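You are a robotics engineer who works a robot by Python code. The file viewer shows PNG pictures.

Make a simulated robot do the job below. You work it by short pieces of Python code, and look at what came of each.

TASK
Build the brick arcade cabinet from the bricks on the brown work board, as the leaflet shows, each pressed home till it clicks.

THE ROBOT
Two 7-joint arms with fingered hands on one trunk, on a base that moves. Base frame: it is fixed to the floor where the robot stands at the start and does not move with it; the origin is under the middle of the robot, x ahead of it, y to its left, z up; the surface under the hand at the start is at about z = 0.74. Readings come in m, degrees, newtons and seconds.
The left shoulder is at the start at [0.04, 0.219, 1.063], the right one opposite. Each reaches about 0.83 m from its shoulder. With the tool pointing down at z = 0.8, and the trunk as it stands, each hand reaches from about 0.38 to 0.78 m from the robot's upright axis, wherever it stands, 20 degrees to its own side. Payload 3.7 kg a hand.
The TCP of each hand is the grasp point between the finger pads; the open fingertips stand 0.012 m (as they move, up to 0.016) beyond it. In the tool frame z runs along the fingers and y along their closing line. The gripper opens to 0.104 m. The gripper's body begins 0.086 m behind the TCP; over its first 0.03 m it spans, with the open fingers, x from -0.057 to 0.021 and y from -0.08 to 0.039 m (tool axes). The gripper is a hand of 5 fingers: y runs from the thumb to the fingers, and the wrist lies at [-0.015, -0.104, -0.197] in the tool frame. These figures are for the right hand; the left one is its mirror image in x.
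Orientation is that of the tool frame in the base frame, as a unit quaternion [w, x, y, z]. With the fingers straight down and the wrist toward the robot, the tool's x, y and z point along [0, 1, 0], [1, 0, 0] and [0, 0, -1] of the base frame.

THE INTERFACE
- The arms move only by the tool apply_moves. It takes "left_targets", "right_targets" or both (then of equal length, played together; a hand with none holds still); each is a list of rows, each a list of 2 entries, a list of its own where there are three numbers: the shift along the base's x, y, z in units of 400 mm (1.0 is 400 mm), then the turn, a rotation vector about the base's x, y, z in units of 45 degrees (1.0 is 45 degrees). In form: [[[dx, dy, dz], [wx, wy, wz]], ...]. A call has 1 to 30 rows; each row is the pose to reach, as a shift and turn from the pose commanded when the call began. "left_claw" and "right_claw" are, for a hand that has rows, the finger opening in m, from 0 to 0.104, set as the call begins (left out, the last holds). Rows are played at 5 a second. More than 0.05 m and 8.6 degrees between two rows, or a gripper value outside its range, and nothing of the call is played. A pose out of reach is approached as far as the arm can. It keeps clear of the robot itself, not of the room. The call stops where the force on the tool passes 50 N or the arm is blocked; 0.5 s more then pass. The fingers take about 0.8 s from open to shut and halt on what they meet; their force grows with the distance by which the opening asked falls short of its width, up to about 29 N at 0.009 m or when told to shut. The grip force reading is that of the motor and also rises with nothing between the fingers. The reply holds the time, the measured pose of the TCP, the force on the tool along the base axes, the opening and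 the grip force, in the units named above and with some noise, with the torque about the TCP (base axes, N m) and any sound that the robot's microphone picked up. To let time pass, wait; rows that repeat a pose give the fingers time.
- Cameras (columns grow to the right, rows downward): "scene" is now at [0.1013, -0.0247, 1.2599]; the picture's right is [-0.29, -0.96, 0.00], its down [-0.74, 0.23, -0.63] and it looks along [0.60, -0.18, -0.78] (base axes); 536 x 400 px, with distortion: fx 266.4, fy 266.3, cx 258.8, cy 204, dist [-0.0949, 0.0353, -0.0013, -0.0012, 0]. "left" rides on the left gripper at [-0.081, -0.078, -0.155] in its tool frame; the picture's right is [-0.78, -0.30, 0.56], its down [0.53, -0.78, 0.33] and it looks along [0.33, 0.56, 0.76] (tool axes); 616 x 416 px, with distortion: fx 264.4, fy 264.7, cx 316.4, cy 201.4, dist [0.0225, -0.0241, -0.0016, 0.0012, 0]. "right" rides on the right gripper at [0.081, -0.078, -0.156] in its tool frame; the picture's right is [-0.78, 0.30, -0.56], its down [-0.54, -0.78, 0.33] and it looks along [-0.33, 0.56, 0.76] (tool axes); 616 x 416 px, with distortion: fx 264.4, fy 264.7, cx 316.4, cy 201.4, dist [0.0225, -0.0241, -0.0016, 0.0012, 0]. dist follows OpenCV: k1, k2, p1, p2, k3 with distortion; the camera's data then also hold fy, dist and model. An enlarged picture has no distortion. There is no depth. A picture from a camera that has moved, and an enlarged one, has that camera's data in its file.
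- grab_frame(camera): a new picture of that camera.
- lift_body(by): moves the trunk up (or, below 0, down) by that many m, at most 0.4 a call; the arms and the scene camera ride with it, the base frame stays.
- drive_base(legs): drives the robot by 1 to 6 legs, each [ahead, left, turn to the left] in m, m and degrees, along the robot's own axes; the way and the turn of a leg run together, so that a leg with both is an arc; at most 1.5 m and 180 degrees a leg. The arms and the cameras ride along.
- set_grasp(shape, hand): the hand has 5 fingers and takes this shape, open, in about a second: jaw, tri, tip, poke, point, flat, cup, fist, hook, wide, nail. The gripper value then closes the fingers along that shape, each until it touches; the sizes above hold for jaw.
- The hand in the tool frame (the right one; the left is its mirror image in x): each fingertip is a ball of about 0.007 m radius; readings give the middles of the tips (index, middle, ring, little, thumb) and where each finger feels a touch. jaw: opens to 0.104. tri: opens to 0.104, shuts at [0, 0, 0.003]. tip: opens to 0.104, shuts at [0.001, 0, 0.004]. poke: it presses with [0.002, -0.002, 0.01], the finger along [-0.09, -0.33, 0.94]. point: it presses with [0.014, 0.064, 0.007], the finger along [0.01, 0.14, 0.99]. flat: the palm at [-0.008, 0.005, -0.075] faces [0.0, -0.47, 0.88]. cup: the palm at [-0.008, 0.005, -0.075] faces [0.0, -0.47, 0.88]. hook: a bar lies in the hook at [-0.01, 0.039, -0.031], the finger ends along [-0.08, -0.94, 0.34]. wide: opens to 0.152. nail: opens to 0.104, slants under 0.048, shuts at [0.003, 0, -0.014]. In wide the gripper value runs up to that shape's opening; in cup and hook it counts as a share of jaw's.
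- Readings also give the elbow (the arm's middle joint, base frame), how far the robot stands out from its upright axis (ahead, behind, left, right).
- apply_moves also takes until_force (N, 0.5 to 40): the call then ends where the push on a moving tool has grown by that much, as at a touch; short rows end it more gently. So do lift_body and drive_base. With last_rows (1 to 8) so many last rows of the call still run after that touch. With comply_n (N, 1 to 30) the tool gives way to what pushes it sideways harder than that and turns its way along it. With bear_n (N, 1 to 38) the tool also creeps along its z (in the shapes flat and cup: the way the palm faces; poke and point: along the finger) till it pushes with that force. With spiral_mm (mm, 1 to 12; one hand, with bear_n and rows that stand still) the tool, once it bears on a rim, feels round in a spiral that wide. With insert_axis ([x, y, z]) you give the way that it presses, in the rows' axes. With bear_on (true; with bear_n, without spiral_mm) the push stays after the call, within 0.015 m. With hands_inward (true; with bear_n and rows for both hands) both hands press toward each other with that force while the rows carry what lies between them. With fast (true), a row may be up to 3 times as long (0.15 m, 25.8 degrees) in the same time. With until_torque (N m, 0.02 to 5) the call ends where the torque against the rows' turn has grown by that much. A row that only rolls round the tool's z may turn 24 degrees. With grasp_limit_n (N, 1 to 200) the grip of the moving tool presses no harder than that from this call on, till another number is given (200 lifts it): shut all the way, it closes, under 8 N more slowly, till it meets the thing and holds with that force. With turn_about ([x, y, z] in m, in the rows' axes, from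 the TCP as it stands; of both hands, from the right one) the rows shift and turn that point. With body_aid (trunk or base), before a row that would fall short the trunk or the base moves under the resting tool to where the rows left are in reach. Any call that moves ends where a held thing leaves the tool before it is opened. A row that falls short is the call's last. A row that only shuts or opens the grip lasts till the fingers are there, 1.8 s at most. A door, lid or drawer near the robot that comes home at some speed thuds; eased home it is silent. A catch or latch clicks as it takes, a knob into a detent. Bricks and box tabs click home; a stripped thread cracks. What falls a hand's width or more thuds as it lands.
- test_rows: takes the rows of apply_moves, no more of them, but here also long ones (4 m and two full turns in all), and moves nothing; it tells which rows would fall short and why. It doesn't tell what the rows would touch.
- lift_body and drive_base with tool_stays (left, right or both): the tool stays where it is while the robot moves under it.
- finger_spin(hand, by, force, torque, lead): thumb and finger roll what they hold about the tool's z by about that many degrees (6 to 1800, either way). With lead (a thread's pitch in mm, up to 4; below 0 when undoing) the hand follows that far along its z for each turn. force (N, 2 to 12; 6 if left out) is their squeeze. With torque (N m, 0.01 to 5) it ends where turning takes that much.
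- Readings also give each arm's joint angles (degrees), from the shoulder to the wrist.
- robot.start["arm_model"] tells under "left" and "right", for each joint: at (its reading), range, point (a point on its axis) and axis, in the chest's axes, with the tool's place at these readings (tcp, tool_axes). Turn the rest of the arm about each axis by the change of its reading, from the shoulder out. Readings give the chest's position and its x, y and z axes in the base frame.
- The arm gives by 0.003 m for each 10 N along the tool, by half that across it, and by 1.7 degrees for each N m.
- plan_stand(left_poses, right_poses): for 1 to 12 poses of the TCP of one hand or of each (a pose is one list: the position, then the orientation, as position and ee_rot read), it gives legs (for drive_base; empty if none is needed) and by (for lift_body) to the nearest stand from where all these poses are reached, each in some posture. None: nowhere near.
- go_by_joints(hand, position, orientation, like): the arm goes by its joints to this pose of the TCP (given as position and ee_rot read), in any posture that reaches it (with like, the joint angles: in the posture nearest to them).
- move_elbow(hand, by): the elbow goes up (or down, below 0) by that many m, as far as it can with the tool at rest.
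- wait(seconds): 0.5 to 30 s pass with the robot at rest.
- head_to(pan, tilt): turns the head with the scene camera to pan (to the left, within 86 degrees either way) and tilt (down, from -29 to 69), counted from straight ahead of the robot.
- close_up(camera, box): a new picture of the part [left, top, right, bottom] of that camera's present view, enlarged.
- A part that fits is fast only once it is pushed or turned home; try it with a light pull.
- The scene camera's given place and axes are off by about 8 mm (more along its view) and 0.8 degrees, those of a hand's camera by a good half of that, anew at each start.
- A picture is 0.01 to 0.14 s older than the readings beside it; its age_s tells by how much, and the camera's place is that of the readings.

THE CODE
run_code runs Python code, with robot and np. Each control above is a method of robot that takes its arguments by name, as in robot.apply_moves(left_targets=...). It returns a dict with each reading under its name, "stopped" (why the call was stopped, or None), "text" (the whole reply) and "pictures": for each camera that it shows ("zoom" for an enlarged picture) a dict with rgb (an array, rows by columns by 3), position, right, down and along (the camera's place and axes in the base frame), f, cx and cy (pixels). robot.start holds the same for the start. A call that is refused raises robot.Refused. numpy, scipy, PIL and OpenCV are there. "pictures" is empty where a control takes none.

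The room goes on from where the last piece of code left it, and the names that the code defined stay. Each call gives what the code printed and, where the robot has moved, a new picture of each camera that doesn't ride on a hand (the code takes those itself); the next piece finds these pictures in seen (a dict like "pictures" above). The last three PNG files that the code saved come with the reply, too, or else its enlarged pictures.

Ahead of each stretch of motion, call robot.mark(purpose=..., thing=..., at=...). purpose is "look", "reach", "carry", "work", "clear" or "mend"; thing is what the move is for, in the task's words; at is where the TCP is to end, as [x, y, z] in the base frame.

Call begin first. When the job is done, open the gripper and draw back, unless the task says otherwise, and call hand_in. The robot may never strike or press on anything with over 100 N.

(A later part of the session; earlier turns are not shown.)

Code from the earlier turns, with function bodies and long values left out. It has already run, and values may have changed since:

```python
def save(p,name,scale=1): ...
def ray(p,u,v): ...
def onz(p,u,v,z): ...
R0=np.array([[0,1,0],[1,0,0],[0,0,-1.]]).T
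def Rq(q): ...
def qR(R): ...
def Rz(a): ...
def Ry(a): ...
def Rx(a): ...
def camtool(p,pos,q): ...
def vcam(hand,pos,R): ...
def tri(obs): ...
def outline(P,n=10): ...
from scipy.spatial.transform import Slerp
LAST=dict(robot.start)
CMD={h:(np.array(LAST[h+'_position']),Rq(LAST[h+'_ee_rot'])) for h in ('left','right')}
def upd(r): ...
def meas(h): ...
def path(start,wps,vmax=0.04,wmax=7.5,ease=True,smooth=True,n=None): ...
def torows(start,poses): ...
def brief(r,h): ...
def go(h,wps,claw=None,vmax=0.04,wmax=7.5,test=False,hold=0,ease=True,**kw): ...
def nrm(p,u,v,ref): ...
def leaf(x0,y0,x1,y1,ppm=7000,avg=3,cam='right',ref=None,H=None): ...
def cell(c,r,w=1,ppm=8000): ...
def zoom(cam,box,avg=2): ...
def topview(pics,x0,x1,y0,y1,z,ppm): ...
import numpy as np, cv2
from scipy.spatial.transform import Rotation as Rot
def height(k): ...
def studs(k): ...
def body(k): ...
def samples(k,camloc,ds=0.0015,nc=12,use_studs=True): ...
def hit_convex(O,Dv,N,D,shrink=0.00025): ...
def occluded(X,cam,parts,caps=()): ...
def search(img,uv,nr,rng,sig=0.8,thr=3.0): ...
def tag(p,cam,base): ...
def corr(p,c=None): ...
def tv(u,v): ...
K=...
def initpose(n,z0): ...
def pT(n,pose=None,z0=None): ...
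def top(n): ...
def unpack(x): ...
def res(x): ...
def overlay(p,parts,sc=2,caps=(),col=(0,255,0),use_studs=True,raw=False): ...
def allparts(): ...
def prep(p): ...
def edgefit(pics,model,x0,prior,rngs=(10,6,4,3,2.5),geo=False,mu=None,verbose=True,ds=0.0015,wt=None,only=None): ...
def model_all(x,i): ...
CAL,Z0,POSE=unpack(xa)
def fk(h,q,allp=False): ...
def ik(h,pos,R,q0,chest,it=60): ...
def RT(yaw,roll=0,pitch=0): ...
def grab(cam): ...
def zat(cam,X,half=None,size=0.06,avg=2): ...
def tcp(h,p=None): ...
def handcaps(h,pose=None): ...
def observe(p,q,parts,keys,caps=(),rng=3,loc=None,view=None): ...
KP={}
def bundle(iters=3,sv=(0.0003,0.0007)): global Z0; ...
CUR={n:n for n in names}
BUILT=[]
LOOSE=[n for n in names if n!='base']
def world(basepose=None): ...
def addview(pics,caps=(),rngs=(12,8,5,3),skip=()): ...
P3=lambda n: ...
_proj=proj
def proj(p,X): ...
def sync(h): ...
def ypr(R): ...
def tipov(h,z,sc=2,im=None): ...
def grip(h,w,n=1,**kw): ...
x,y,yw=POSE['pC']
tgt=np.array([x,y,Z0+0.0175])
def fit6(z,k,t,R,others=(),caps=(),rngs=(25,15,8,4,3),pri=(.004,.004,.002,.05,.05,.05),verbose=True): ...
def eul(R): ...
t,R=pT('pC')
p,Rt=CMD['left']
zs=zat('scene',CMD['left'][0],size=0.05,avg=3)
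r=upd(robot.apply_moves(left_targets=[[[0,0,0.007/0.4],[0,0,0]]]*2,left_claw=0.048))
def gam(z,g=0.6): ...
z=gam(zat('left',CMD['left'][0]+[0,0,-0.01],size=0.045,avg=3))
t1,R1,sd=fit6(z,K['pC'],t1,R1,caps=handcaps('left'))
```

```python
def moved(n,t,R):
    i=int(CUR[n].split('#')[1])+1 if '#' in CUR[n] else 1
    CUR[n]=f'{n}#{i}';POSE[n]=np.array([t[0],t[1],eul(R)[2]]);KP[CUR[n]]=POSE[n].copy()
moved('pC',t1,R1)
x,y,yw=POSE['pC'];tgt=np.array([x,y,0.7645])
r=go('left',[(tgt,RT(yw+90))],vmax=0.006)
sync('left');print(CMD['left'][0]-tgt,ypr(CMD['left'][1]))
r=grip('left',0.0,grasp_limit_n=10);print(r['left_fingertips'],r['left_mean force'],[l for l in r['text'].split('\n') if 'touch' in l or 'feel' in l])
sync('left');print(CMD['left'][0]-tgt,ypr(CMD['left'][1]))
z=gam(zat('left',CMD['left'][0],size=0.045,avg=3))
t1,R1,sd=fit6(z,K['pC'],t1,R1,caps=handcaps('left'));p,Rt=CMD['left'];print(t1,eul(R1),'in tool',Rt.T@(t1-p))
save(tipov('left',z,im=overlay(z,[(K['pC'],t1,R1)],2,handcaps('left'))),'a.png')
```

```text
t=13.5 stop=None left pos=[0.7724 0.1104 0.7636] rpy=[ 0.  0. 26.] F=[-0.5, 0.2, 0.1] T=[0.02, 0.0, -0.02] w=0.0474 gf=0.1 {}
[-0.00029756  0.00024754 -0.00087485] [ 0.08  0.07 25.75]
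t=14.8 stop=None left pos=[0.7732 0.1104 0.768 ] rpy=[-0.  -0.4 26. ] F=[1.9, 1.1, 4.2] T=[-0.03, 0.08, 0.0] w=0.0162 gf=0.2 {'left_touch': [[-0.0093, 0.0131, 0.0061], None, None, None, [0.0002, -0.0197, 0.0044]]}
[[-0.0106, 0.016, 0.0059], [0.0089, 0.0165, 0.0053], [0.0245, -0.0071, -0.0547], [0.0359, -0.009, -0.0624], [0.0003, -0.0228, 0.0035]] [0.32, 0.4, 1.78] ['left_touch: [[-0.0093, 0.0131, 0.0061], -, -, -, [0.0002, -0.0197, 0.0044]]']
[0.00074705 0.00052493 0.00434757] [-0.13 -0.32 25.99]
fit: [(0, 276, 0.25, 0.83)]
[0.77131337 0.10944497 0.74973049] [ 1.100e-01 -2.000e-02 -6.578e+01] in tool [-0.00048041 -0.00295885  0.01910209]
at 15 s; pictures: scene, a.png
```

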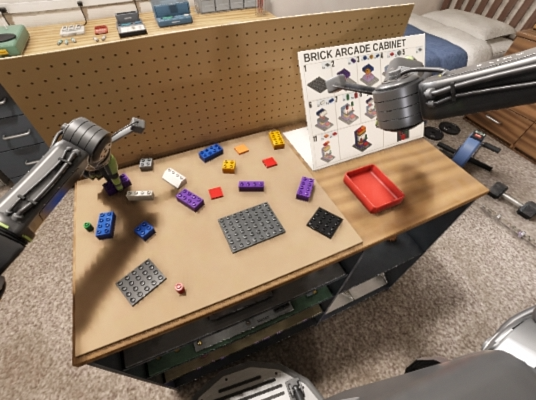

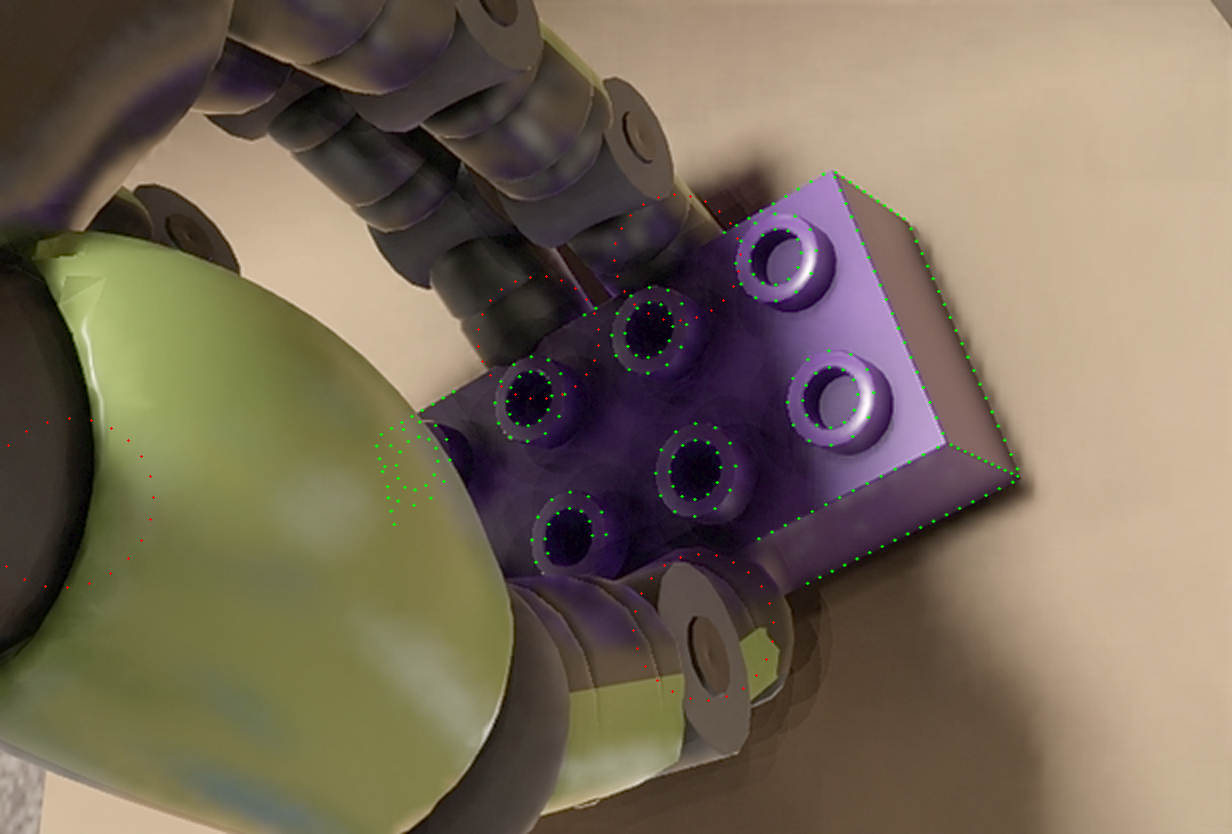

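```python
print(r['text'])
r=upd(robot.wait(seconds=0.5));print('\n'.join(l for l in r['text'].split('\n') if l.startswith('left') or l.startswith('clock')))
sync('left');print(CMD['left'][0]-tgt,ypr(CMD['left'][1]))
grab('scene');zs=gam(zat('scene',CMD['left'][0],size=0.05,avg=3))
save(tipov('left',zs,im=overlay(zs,[(K['pC'],t1,R1)],2,handcaps('left'))),'b.png')
```

```text
clock: 14.8
left_position: [0.7732, 0.1104, 0.768]
left_ee_rot: [0.002, 0.53, 0.848, 0.003]
left_force: [1.9, 1.1, 4.2]
left_mean force: [0.32, 0.4, 1.78]
left_wrist_torque: [-0.03, 0.08, 0.0]
left_grip_width: 0.0162
left_gripper_force: 0.2
left_shape: tri
left_fingertips: [[-0.0106, 0.016, 0.0059], [0.0089, 0.0165, 0.0053], [0.0245, -0.0071, -0.0547], [0.0359, -0.009, -0.0624], [0.0003, -0.0228, 0.0035]]
left_touch: [[-0.0093, 0.0131, 0.0061], -, -, -, [0.0002, -0.0197, 0.0044]]
left_joint angles: [64.9, 18.2, -59.6, 61.8, 25.8, -78.2, 62.7]
left_elbow: [0.4231, 0.2318, 0.9398]
right_position: [0.6307, -0.5257, 0.9721]
right_ee_rot: [0.299, 0.873, 0.365, 0.124]
right_force: [0.7, -1.4, 0.7]
right_mean force: [0.1, -0.13, -0.07]
right_wrist_torque: [0.01, 0.03, 0.01]
right_grip_width: 0.1038
right_gripper_force: 0.0
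right_shape: jaw
right_fingertips: [[0.006, 0.058, 0.0031], [-0.0108, 0.0595, 0.0037], [-0.0279, 0.0595, -0.0002], [-0.043, 0.0572, -0.02], [-0.0003, -0.0589, 0.002]]
right_joint angles: [-34.6, 126.2, 18.1, 118.3, 28.7, -77.8, 119.7]
right_elbow: [0.2664, -0.538, 1.2144]
left joints allow a turn about the tool's z of: [90.0, -40.0]
trunk travel left (down, up): [-0.3, 0.171]
robot x, y, heading: [0.1023, -0.0722, 0.1]
stands out: [0.722, 0.398, 0.38, 0.552]
chest position: [0.1025, -0.0719, 1.0624]
chest axes: [[1.0, 0.0041, -0.0013], [-0.0041, 1.0, 0.0011], [0.0013, -0.0011, 1.0]]
head pan, tilt: [-16.9, 50.8]
clock: 15.3
left_position: [0.7732, 0.1101, 0.7677]
left_ee_rot: [0.002, 0.53, 0.848, 0.003]
left_force: [1.2, 1.5, 8.6]
left_mean force: [2.06, 0.69, 6.97]
left_wrist_torque: [0.03, -0.11, 0.07]
left_grip_width: 0.0203
left_gripper_force: 9.6
left_shape: tri
left_fingertips: [[-0.0093, 0.0135, 0.0035], [0.0082, 0.0127, 0.0037], [0.0245, -0.0071, -0.0547], [0.0359, -0.009, -0.0624], [0.0004, -0.0251, 0.0028]]
left_joint angles: [64.9, 18.2, -59.6, 61.8, 25.9, -78.2, 62.7]
left_elbow: [0.4231, 0.2318, 0.9398]
[0.00078712 0.00032259 0.00413222] [-0.1  -0.27 25.94]
at 15 s; pictures: scene, b.png
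```

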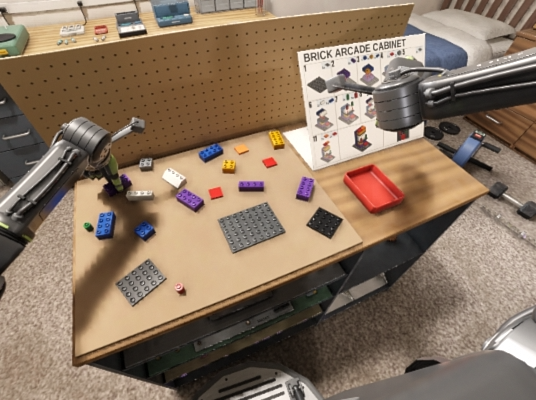

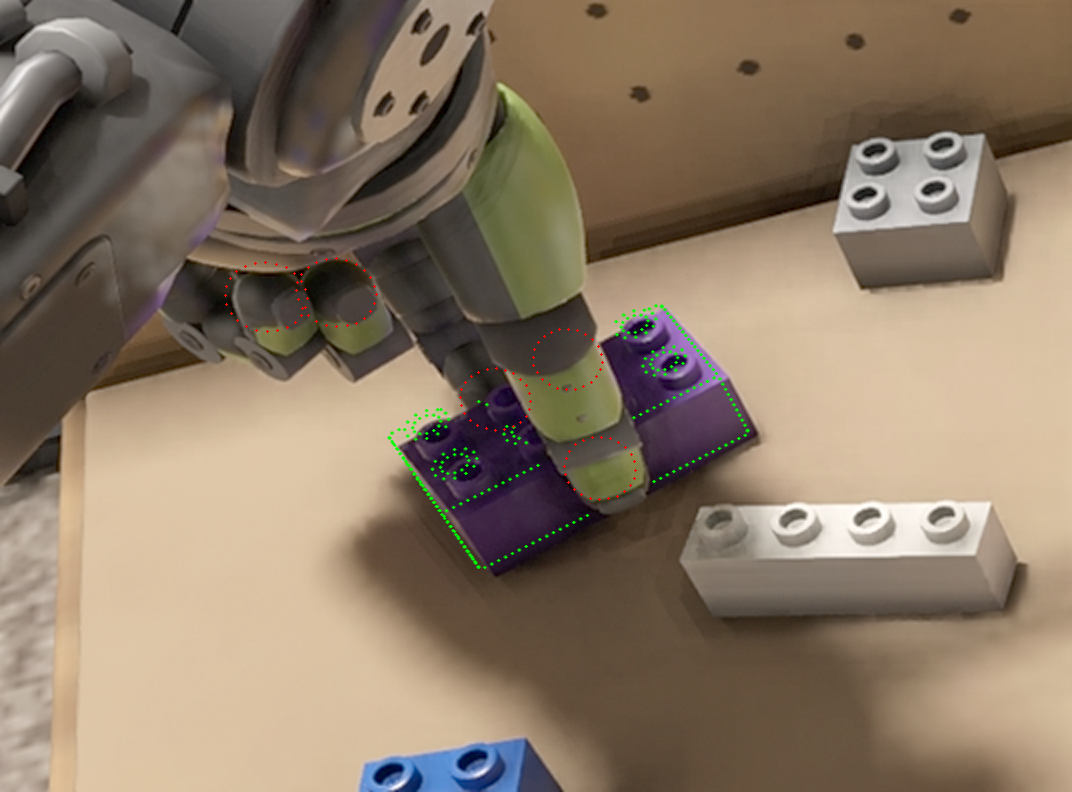

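```python
def rel(h,d,n=1,claw=None,rot=(0,0,0),hold=0,**kw):
    d=np.array(d,float);rot=np.array(rot,float)
    rows=[[list(map(float,d*(i+1)/n/0.4)),list(map(float,rot*(i+1)/n/45))] for i in range(n)];rows+=[rows[-1]]*hold
    a={h+'_targets':rows}
    if claw is not None:a[h+'_claw']=claw
    r=upd(robot.apply_moves(**a,**kw));brief(r,h);return r
robot.mark(purpose='carry',thing='purple 2x4 brick',at=[0.56,-0.21,0.80])
r=rel('left',[0,0,0.022],n=4);print(r['left_fingertips'])
sync('left');p,Rt=CMD['left'];print(p,ypr(Rt))
z=gam(zat('left',p,size=0.045,avg=1))
t1,R1,sd=fit6(z,K['pC'],p+Rt@np.array([0,-0.006,0.019]),R1,caps=handcaps('left'));print(t1,eul(R1),'in tool',Rt.T@(t1-p))
save(tipov('left',z,im=overlay(z,[(K['pC'],t1,R1)],2,handcaps('left'))),'a.png')
```

```text
t=16.6 stop=None left pos=[0.7719 0.1094 0.7871] rpy=[ 0.2 -0.  25.8] F=[0.1, -0.5, -0.2] T=[0.0, -0.01, 0.0] w=0.0165 gf=9.9 {'left_touch': [[-0.0098, 0.0104, 0.0038], [0.0094, 0.0116, 0.0049], None, None, [-0.0003, -0.0206, 0.0032]]}
[[-0.0081, 0.0109, 0.0044], [0.0087, 0.0124, 0.0041], [0.0255, -0.0058, -0.0652], [0.0366, -0.0058, -0.0701], [0.0011, -0.0231, 0.0029]]
[0.77192302 0.11093535 0.78643886] [ 0.05  0.03 25.87]
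fit: [(0, 256, 0.29, 0.88)]
[0.76644194 0.10817052 0.76763486] [ -2.16  -0.34 -66.44] in tool [-0.00011385 -0.00612954  0.01880672]
at 17 s; pictures: scene, a.png
```

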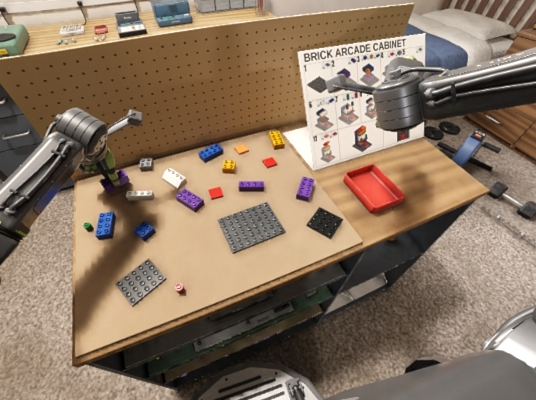

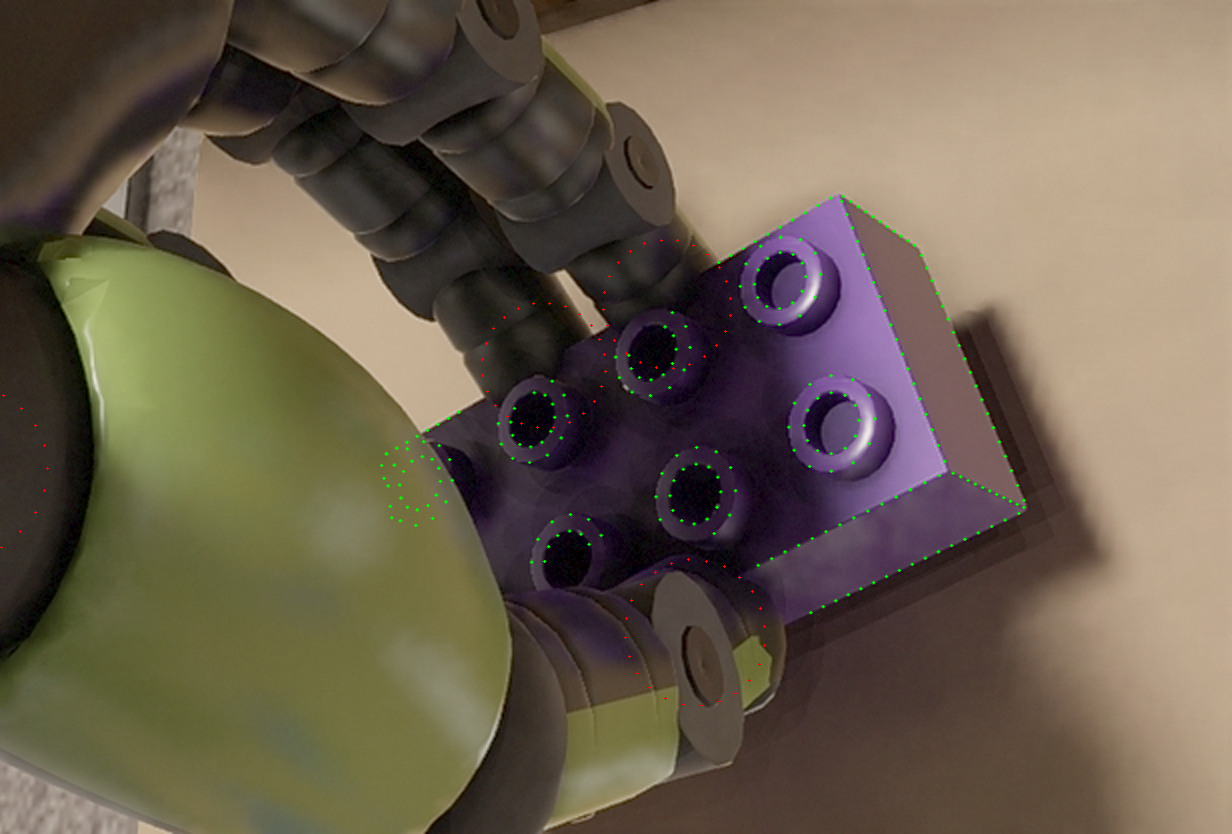

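```python
LV=[0.0064,0.0256,0.0448,0.0512,0.0704,0.0896,0.096,0.1152]
def loc(c,r_,z): return np.array([(3.5-r_)*0.016,(2.5-c)*0.016,z])
TG={'pC':(loc(1.5,2.5,LV[0]),0),'pB':(loc(3.5,2.5,LV[0]),0),
    'y2':(loc(1.5,3.5,LV[1]),0),'b2':(loc(3.5,3.5,LV[1]),0),'bA':(loc(2.5,1.5,LV[1]),90),
    'g2':(loc(2.5,6.5,LV[0]),0),'rT1':(loc(2.5,6.5,LV[1]),0),'p45':(loc(2.5,3,LV[2]),0),
    'bB':(loc(2.5,1.5,LV[3]),90),'ws':(loc(2.5,3.5,LV[3]),-90),'rR':(loc(1,5,LV[3]),0),'gR':(loc(4,5,LV[3]),0),
    'pA':(loc(2.5,1.5,LV[4]),90),'w1':(loc(2.5,3,LV[4]),90),'p44':(loc(2.5,2.5,LV[5]),0),
    'ps':(loc(2.5,1.5,LV[6]),90),'y4':(loc(2.5,3.5,LV[6]),90),'rT2':(loc(1.5,3.5,LV[7]),0),'oT':(loc(3.5,3.5,LV[7]),0)}
def symm(n):
    k=K[n];return 360 if k[0]=='slope' else (90 if k[1]==k[2] else 180)
HELD={}
def target(n,h,want,tb=None,Rb=None):
    """seated pose of part n, and the tool pose for it; want = rough yaw of the hand"""
    if tb is None: tb,Rb=pT('base')
    l,yw=TG[n];ti,Ri=HELD[h][1:];best=None
    for a in range(0,360,symm(n)):
        Rp=Rb@Rz(yw+a)
        if K[n][0]=='round': Rp=Rz(want+eul(RT(0)@Ri)[2])
        Rt=Rp@Ri.T;d=abs((ypr(Rt)[2]-want+180)%360-180)
        if best is None or d<best[0]: best=(d,Rp,Rt)
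    _,Rp,Rt=best;tp=tb+Rb@l
    return tp,Rp,tp-Rt@ti,Rt
def sethold(h,n,t,R):
    p,Rt=tcp(h);HELD[h]=(n,Rt.T@(t-p),Rt.T@R)
    if n in LOOSE: LOOSE.remove(n)
    print('in hand',n,np.round(HELD[h][1]*1000,1),eul(R0@HELD[h][2]))
sethold('left','pC',t1,R1)
tp,Rp,pt,Rt=target('pC','left',7.5);print(tp,pt,ypr(Rt))
p0,Rc=CMD['left'];hov=pt+[0,0,0.014]
robot.mark(purpose='carry',thing='purple 2x4 brick',at=list(pt))
def lerpR(A,B,s): return Slerp([0,1],Rot.from_matrix([A,B]))(s).as_matrix()
def arc(a,b,zc,f=0.15):
    (p0,Ra),(p1,Rb)=a,b;q0=p0+(p1-p0)*f*0.6;q0[2]=max(zc,p0[2]);q1=p1+(p0-p1)*f*0.6;q1[2]=max(zc,p1[2]);m=(p0+p1)/2;m[2]=max(q0[2],q1[2])+0.008
    return [(q0,lerpR(Ra,Rb,0.08)),(m,lerpR(Ra,Rb,0.55)),(q1,lerpR(Ra,Rb,0.97)),(p1,Rb)]
r=go('left',arc(CMD['left'],(hov,Rt),0.82),vmax=0.035);print(r['left_fingertips'])
lf=sync('left');p,Rc=CMD['left'];print(p-hov,ypr(Rc))
z=gam(zat('left',p+[0,0,-0.02],size=0.075,avg=1))
n,ti,Ri=HELD['left']
save(overlay(z,world()[0]+[(K[n],p+Rc@ti,Rc@Ri)],2,handcaps('left')),'a.png')
```

```text
in hand pC [-0.1 -6.1 18.8] [ -2.13  -0.39 -92.31]
[ 0.56431113 -0.20391844  0.75634255] [ 0.5696511  -0.20298027  0.77536574] [ 0.3  -2.14  9.81]
t=19.7 stop=None left pos=[ 0.5696 -0.2061  0.7887] rpy=[ 0.2 -2.1 10. ] F=[0.7, -0.7, -0.2] T=[-0.01, -0.01, -0.02] w=0.0164 gf=10.0 {'left_touch': [[-0.0094, 0.01, 0.0043], [0.0096, 0.0107, 0.0049], None, None, [0.0006, -0.0206, 0.0032]]}
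[[-0.0081, 0.0109, 0.0044], [0.0087, 0.0124, 0.0041], [0.0254, -0.0032, -0.0658], [0.0373, -0.0038, -0.0699], [0.0011, -0.0231, 0.0029]]
[-0.00015142 -0.00334075  0.0008231 ] [ 0.22 -1.97 10.13]
at 20 s; pictures: scene, a.png
```

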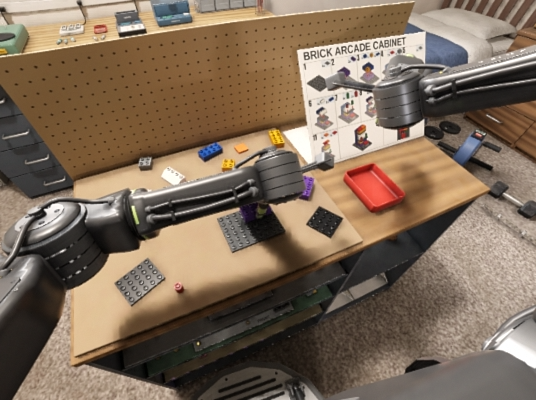

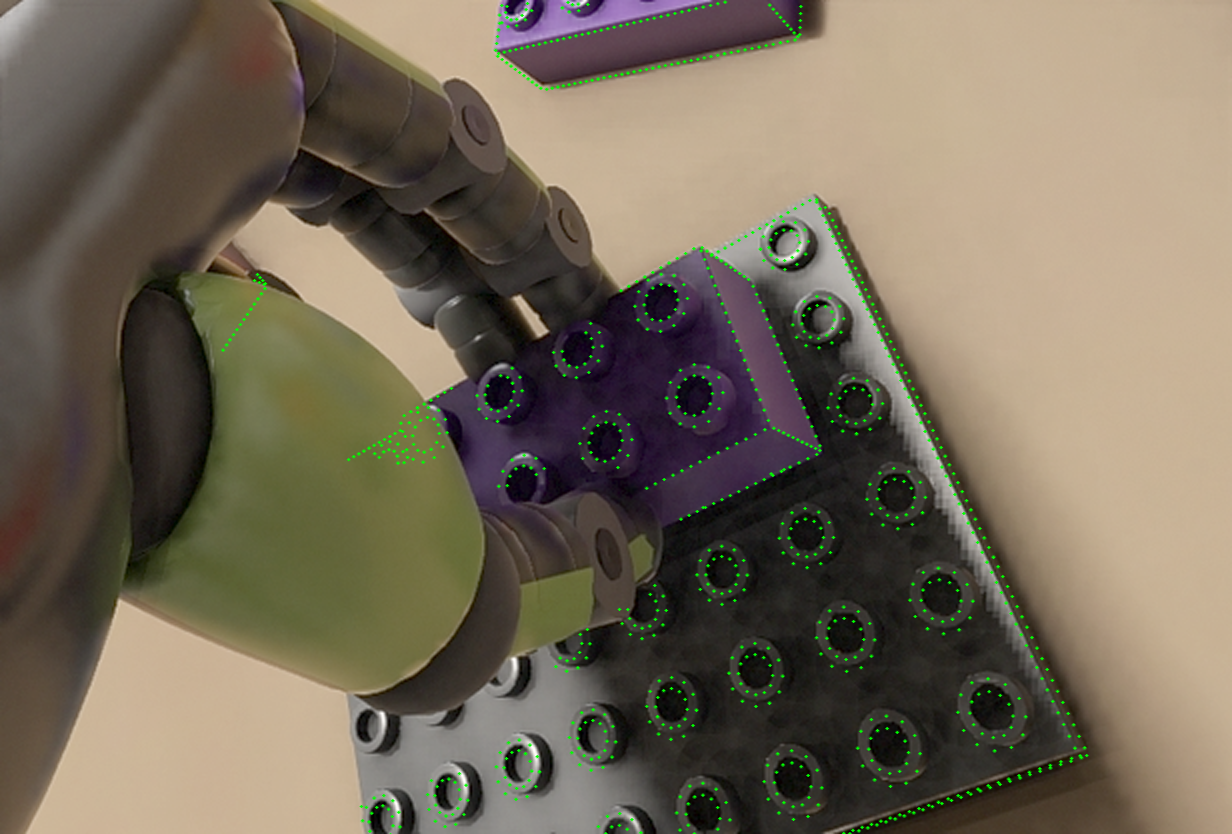

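```python
def handcaps(h,pose=None):
    p,R=tcp(h) if pose is None else pose;F=np.array(LAST[h+'_fingertips']);s=1 if h=='right' else -1;c=[]
    for i in range(4):
        kn=np.array([s*(0.008-0.017*i),0.028,-0.085]);mid=np.array([F[i][0],max(F[i][1],0.02)*0.6+0.022,-0.045])
        c+=[(F[i],mid,0.0095),(mid,kn,0.013)]
    a=np.array([0,F[4][1]*0.7-0.015,-0.04]);b=np.array([0,F[4][1]*0.35-0.026,-0.07]);d=np.array([0,-0.04,-0.1])
    c+=[(F[4],a,0.0115),(a,b,0.013),(b,d,0.0205),(d,np.array([-s*0.01,0.0,-0.11]),0.03)]
    return [(p+R@a,p+R@b,r) for a,b,r in c]
def fitbase(zs,others,caps,rngs=(12,6,3,2.5),pri=(.003,.003,.001,2.)):
    qs=[corr(z) for z in zs];nb=1+len(BUILT)
    def m(x,i):
        t,R=pT('base',POSE['base']+x[[0,1,3]],Z0+x[2])
        return qs[i],[(K['base'],t,R)]+[(K[n],t+R@l,R@Rz(yw)) for n,l,yw in BUILT]+list(others),caps
    x,sd,rep=edgefit(zs,m,np.zeros(4),pri,rngs=rngs,only=list(range(nb)))
    print('base offset',np.round(x*[1000,1000,1000,1],2),'sd',np.round(sd*[1000,1000,1000,1],2))
    return m(x,0)[1][:nb]
def align(h,want,pic='a.png',add=False,rngs=(10,5,3,2.5),g=0.6):
    sync(h);p,Rc=CMD[h];n,ti,Ri=HELD[h];caps=handcaps(h)
    zb=gam(zat(h,p+Rc@ti+[0,0,0.005],size=0.045,avg=3),g);zw=gam(zat(h,p+Rc@ti+[0,0,-0.012],size=0.08,avg=3),g)
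    t,R,sd=fit6(zb,K[n],p+Rc@ti,Rc@Ri,caps=caps,rngs=rngs);sethold(h,n,t,R)
    st=fitbase([zb,zw],[(K[n],t,R)],caps);tb,Rb=st[0][1:]
    tp,Rp,pt,Rt=target(n,h,want,tb,Rb)
    print('part off seat (plate axes, mm)',np.round(Rb.T@(t-tp)*1000,2),'turn',eul(R@Rp.T),'sd',np.round(sd[:3]*1000,2),np.round(np.degrees(sd[3:]),2))
    if pic: save(overlay(zw,st+[(K[n],t,R)],2,caps),pic)
    return dict(tp=tp,Rp=Rp,pt=pt,Rt=Rt,t=t,R=R,tb=tb,Rb=Rb,z=[zb,zw],caps=caps)
p,Rc=CMD['left'];n,ti,Ri=HELD['left']
hc=lambda h:[(tcp(h)[0]+tcp(h)[1]@(HELD[h][1]+HELD[h][2]@np.array([sx*(K[HELD[h][0]][1]*0.008-0.008),0,0.011])),)*2+(0.024,) for sx in(-1,0,1)]
addview([gam(zat('left',p+[-0.03,0,-0.03],size=0.07,avg=3)),gam(zat('left',P3('ps'),size=0.04,avg=3))],handcaps('left')+hc('left'),rngs=(8,5,3));bundle()
A=align('left',7.5)
```

```text
fit: [(0, 833, 0.31, 0.83), (1, 460, 0.3, 0.73)]
view offset [-0.   0.4 -0.1 -1.5  0.2  0.6]
med [0.69, 0.7, 0.14, 0.13, 0.22, 0.27, 0.37, 0.5, 0.62, 0.57, 0.38, 0.3] Z0 0.7499 +- 0.0013
  scene [ 4.6 -3.9 12.9  4.2 10.3  8.5] sd [0.9 1.1 1.  0.7 0.8 0.8]
  left [-3.7  0.1  1.5  1.6 -1.1 -4. ] sd [1.2 0.8 0.8 0.8 0.8 0.8]
  right [ -2.4   1.9  -8.7  -1.3  -6.5 -11.8] sd [1.1 1.4 1.  2.  2.6 1.9]
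fit: [(0, 210, 0.21, 0.94)]
in hand pC [ 0.  -6.5 18.6] [ -2.23  -0.37 -92.64]
fit: [(0, 375, 0.42, 0.9), (1, 770, 0.25, 0.89)]
base offset [ 0.41  0.02 -0.17  0.02] sd [0.08 0.09 0.23 0.08]
part off seat (plate axes, mm) [ 3.26 -1.65 15.27] turn [-0.1   0.26 -0.11] sd [0.31 0.29 0.63] [0.47 0.57 0.29]
at 20 s; pictures: a.png
```

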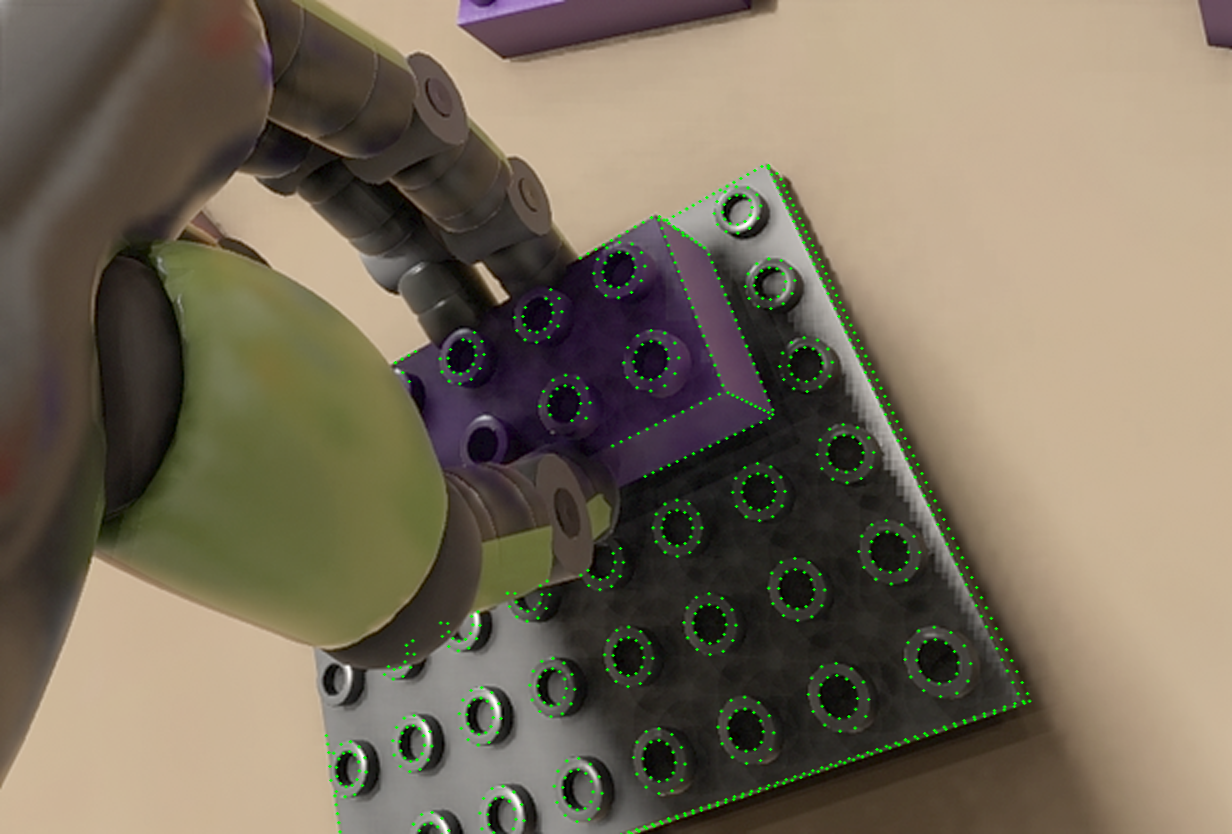

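```python
r=go('left',[(A['pt']+[0,0,0.006],A['Rt'])],vmax=0.005)
A=align('left',7.5)
```

```text
t=20.7 stop=None left pos=[ 0.5716 -0.2022  0.7784] rpy=[ 0.1 -2.2 10. ] F=[-0.2, 0.3, 0.0] T=[0.0, -0.03, 0.0] w=0.0164 gf=10.5 {'left_touch': [[-0.0091, 0.0098, 0.0047], [0.0095, 0.0109, 0.0047], None, None, [0.0007, -0.0211, 0.0032]]}
fit: [(0, 211, 0.21, 0.91)]
in hand pC [ 0.  -6.4 18.5] [ -2.15  -0.41 -92.67]
fit: [(0, 383, 0.43, 0.84), (1, 767, 0.24, 0.9)]
base offset [ 0.3  -0.26 -1.02 -0.19] sd [0.08 0.08 0.21 0.08]
part off seat (plate axes, mm) [-1.12  0.49  5.07] turn [-0.35 -0.15 -0.23] sd [0.31 0.29 0.64] [0.48 0.6  0.31]
at 21 s; pictures: scene, a.png
```

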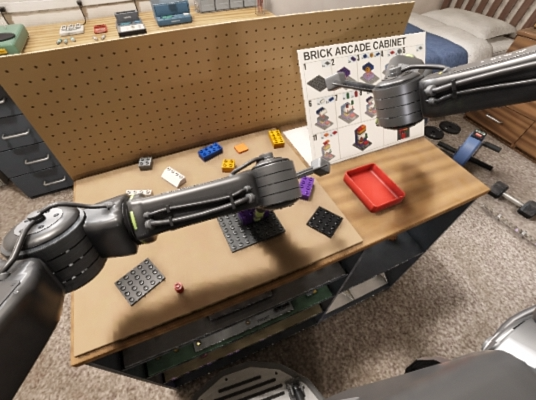

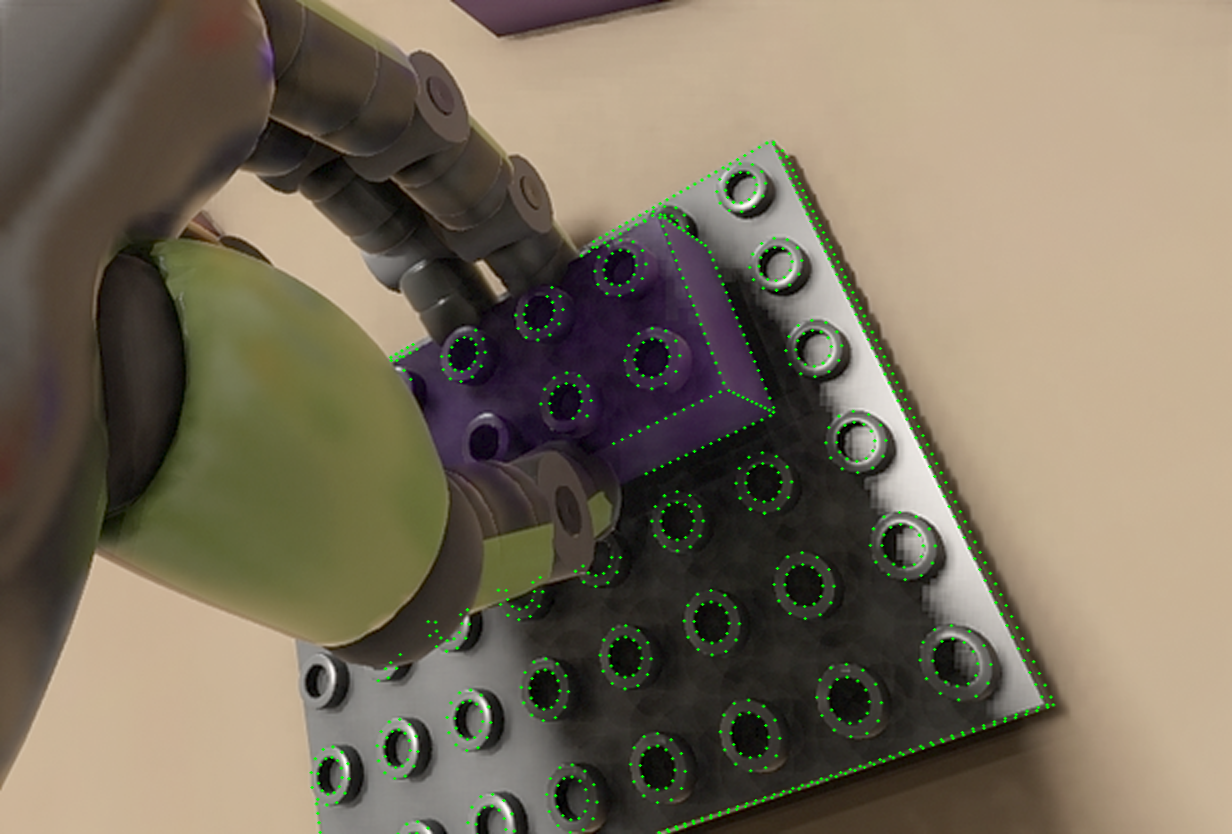

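```python
robot.mark(purpose='work',thing='purple 2x4 brick',at=list(A['pt']))
p,Rc=CMD['left'];d=A['pt']-p;d[:2]*=0.7
r=go('left',[(p+[d[0],d[1],-0.0005],Rc),(p+d+[0,0,-0.002],Rc)],vmax=0.0015,ease=False,until_force=5)
print([l for l in r['text'].split('\n') if not l.startswith('right')])
A=align('left',7.5)
```

```text
t=22.3 stop=None left pos=[ 0.5724 -0.201   0.7768] rpy=[-0.1 -2.6 10.1] F=[3.2, 0.9, 5.7] T=[0.01, 0.2, 0.0] w=0.0151 gf=9.8 {'left_touch': [[-0.0104, 0.0103, 0.0048], [0.0085, 0.0111, 0.0048], None, None, [0.0018, -0.021, 0.0036]]}
['clock: 22.3', 'left_position: [0.5724, -0.201, 0.7768]', 'left_ee_rot: [0.015, 0.642, 0.766, 0.017]', 'left_force: [3.2, 0.9, 5.7]', 'left_wrist_torque: [0.01, 0.2, 0.0]', 'left_grip_width: 0.0151', 'left_gripper_force: 9.8', 'left_shape: tri', 'left_fingertips: [[-0.0096, 0.0119, 0.0047], [0.0087, 0.013, 0.0047], [0.0254, -0.0032, -0.0658], [0.0373, -0.0038, -0.0699], [0.0011, -0.0231, 0.0029]]', 'left_touch: [[-0.0104, 0.0103, 0.0048], [0.0085, 0.0111, 0.0048], -, -, [0.0018, -0.021, 0.0036]]', 'left_joint angles: [71.8, -7.9, -87.6, 82.7, 32.1, -97.9, 96.1]', 'left_elbow: [0.4371, 0.0903, 0.9654]', "left joints allow a turn about the tool's z of: [150.0, -30.0]", 'trunk travel left (down, up): [-0.3, 0.171]', 'robot x, y, heading: [0.1023, -0.0722, 0.1]', 'stands out: [0.578, 0.399, 0.278, 0.552]', 'chest position: [0.1022, -0.0711, 1.0608]', 'chest axes: [[1.0, 0.0041, -0.001], [-0.0041, 1.0, 0.0018], [0.001, -0.0018, 1.0]]', 'head pan, tilt: [-16.9, 50.8]']
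fit: [(0, 219, 0.2, 0.95)]
in hand pC [-0.2 -5.6 18.7] [ -0.78   0.52 -92.81]
fit: [(0, 359, 0.69, 0.47), (1, 723, 0.68, 0.4)]
base offset [ 0.79  0.75 -0.77 -0.33] sd [0.14 0.11 0.34 0.13]
part off seat (plate axes, mm) [0.28 4.17 3.27] turn [ 0.79 -1.58  0.05] sd [0.31 0.28 0.63] [0.48 0.6  0.29]
at 23 s; pictures: scene, a.png
```

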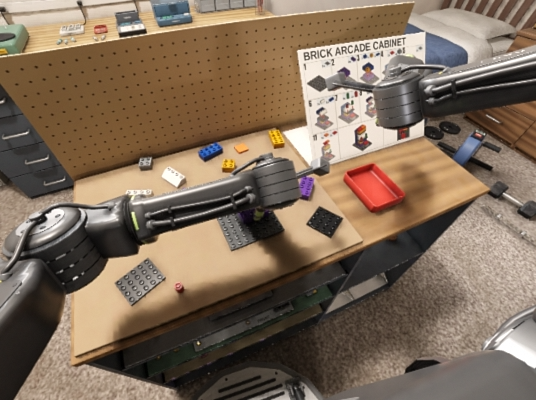

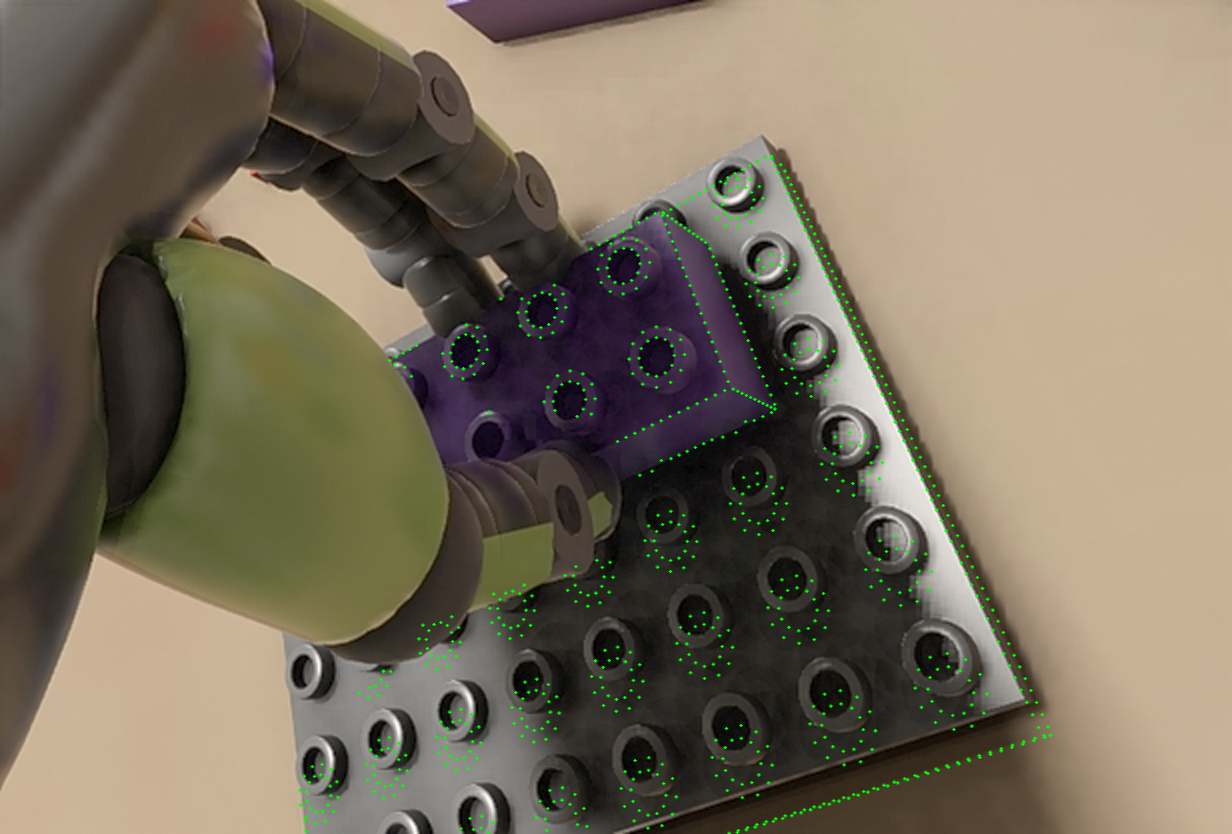

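```python
grab('scene');zs=gam(zat('scene',P3('base'),size=0.06,avg=3))
st=fitbase([zs],[(K['pC'],A['t'],A['R'])],A['caps'],rngs=(12,8,4,3),pri=(.003,.003,.0002,2))
save(overlay(zs,st+[(K['pC'],A['t'],A['R'])],2,A['caps']),'b.png')
st=fitbase([A['z'][1]],[(K['pC'],A['t'],A['R'])],A['caps'],rngs=(25,18,12,6,3),pri=(.005,.005,.001,2))
tb,Rb=st[0][1:];tp,Rp,pt,Rt=target('pC','left',7.5,tb,Rb);print(np.round(Rb.T@(A['t']-tp)*1000,2),eul(A['R']@Rp.T))
save(overlay(A['z'][1],st+[(K['pC'],A['t'],A['R'])],2,A['caps']),'a.png');print(CMD['left'][0],ypr(CMD['left'][1]))
```

```text
fit: [(0, 1207, 0.97, 0.49)]
base offset [1.06 0.93 0.01 0.33] sd [0.17 0.09 0.19 0.12]
fit: [(0, 723, 0.83, 0.37)]
base offset [ 0.34  0.26 -0.63  0.34] sd [0.16 0.17 0.44 0.17]
[0.1  4.49 3.14] [ 0.8  -1.57 -0.62]
[ 0.57415362 -0.2018765   0.77779664] [-0.06 -2.45 10.09]
at 23 s; pictures: b.png, a.png
```

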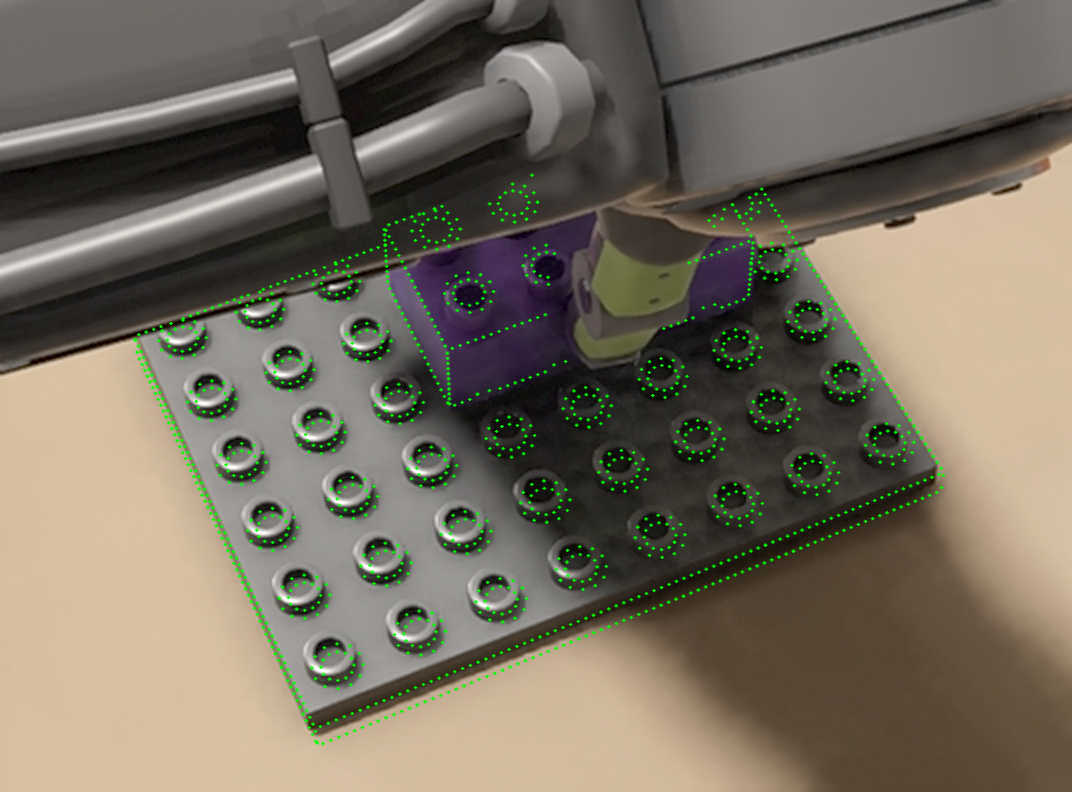

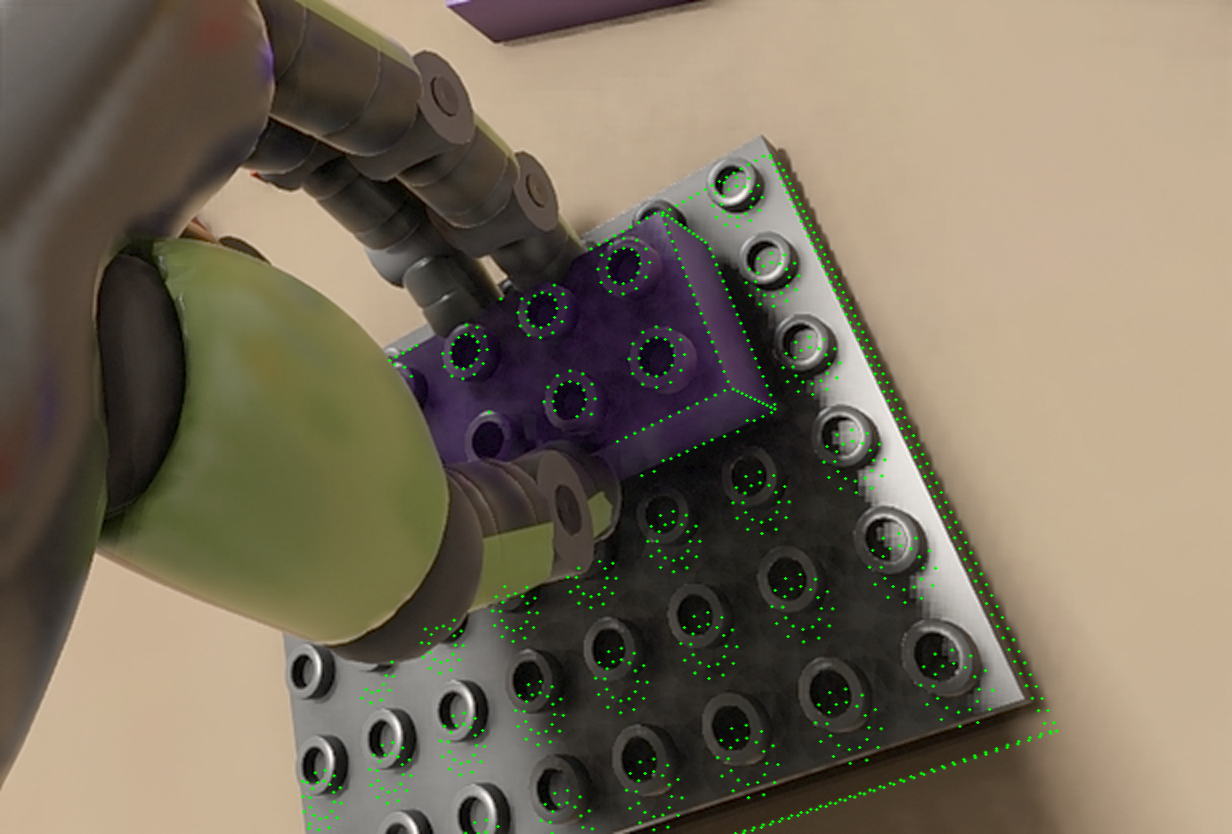

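```python
def coarse(z,parts,nfit,caps,span=0.007,step=0.0005,yaws=(0,),center=None):
    q=corr(z);im=prep(z);gx=np.stack([cv2.Sobel(im[...,c],cv2.CV_32F,1,0,ksize=3)/8 for c in range(3)],-1);gy=np.stack([cv2.Sobel(im[...,c],cv2.CV_32F,0,1,ksize=3)/8 for c in range(3)],-1)
    Xs=[];Ts=[];H,Wd=im.shape[:2]
    for k,t,R in parts[:nfit]:
        P,T,W=samples(k,(q['position']-t)@R,0.002);m=W!=1;Xs.append(t+P[m]@R.T);Ts.append(T[m]@R.T)
    X=np.concatenate(Xs);T=np.concatenate(Ts);uv=proj(q,X);m=(uv[:,0]>15)&(uv[:,1]>15)&(uv[:,0]<Wd-15)&(uv[:,1]<H-15);X=X[m];T=T[m];m=~occluded(X,q['position'],parts,caps);X=X[m];T=T[m]
    tg=proj(q,X+1e-4*T)-proj(q,X);tg/=np.linalg.norm(tg,axis=1)[:,None];nr=np.stack([tg[:,1],-tg[:,0]],1)
    c=parts[0][1] if center is None else center;best=(-1,);g=np.arange(-span,span+1e-9,step)
    for yw in yaws:
        Xr=c+(X-c)@Rz(yw).T
        for dx in g:
            for dy in g:
                u=np.round(_proj(q,Xr+[dx,dy,0])).astype(int);a=np.clip(u[:,0],0,Wd-1);b=np.clip(u[:,1],0,H-1)
                s=np.sqrt(np.minimum(np.linalg.norm(gx[b,a]*nr[:,:1]+gy[b,a]*nr[:,1:],axis=1),12)).mean()
                if s>best[0]: best=(s,dx,dy,yw)
    return best
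def structure(t=None,R=None):
    if t is None: t,R=pT('base')
    return [(K['base'],t,R)]+[(K[n],t+R@l,R@Rz(yw)) for n,l,yw in BUILT]
def fitbase(zs,others,caps,rngs=(5,3,2.5),pri=(.003,.003,.001,2.),span=0.006,yaws=(-2,-1,0,1,2),keep=True):
    qs=[corr(z) for z in zs];nb=1+len(BUILT);x0=np.zeros(4)
    if span:
        b=coarse(zs[-1],structure()+list(others),nb,caps,span,yaws=yaws);x0=np.array([b[1],b[2],0,b[3]],float)
    def m(x,i): return qs[i],structure(*pT('base',POSE['base']+x[[0,1,3]],Z0+x[2]))+list(others),caps
    x,sd,rep=edgefit(zs,m,x0,pri,rngs=rngs,only=list(range(nb)))
    print('base offset',np.round(x*[1000,1000,1000,1],2),'sd',np.round(sd*[1000,1000,1000,1],2))
    st=m(x,0)[1][:nb]
    if keep and (np.hypot(x[0],x[1])>0.0008 or abs(x[3])>0.5): moved('base',*st[0][1:]);print('base now',np.round(POSE['base'],4))
    return st
st=fitbase(A['z'],[(K['pC'],A['t'],A['R'])],A['caps'])
tb,Rb=st[0][1:];tp,Rp,pt,Rt=target('pC','left',7.5,tb,Rb);print(np.round(Rb.T@(A['t']-tp)*1000,2),eul(A['R']@Rp.T))
save(overlay(A['z'][1],st+[(K['pC'],A['t'],A['R'])],2,A['caps']),'a.png')
st=fitbase([zs],[(K['pC'],A['t'],A['R'])],A['caps'],pri=(.003,.003,.0002,2),keep=False)
```

```text
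fit: [(0, 383, 0.44, 0.85), (1, 753, 0.28, 0.9)]
base offset [ 5.19  1.22 -0.6  -0.38] sd [0.08 0.08 0.21 0.08]
base now [  0.5518  -0.1888 -82.81  ]
[ 0.18 -0.24  3.1 ] [ 0.78 -1.58  0.1 ]
fit: [(0, 1194, 0.19, 0.89)]
base offset [-1.58 -0.23  0.02 -0.01] sd [0.14 0.08 0.19 0.1 ]
at 23 s; pictures: a.png
```

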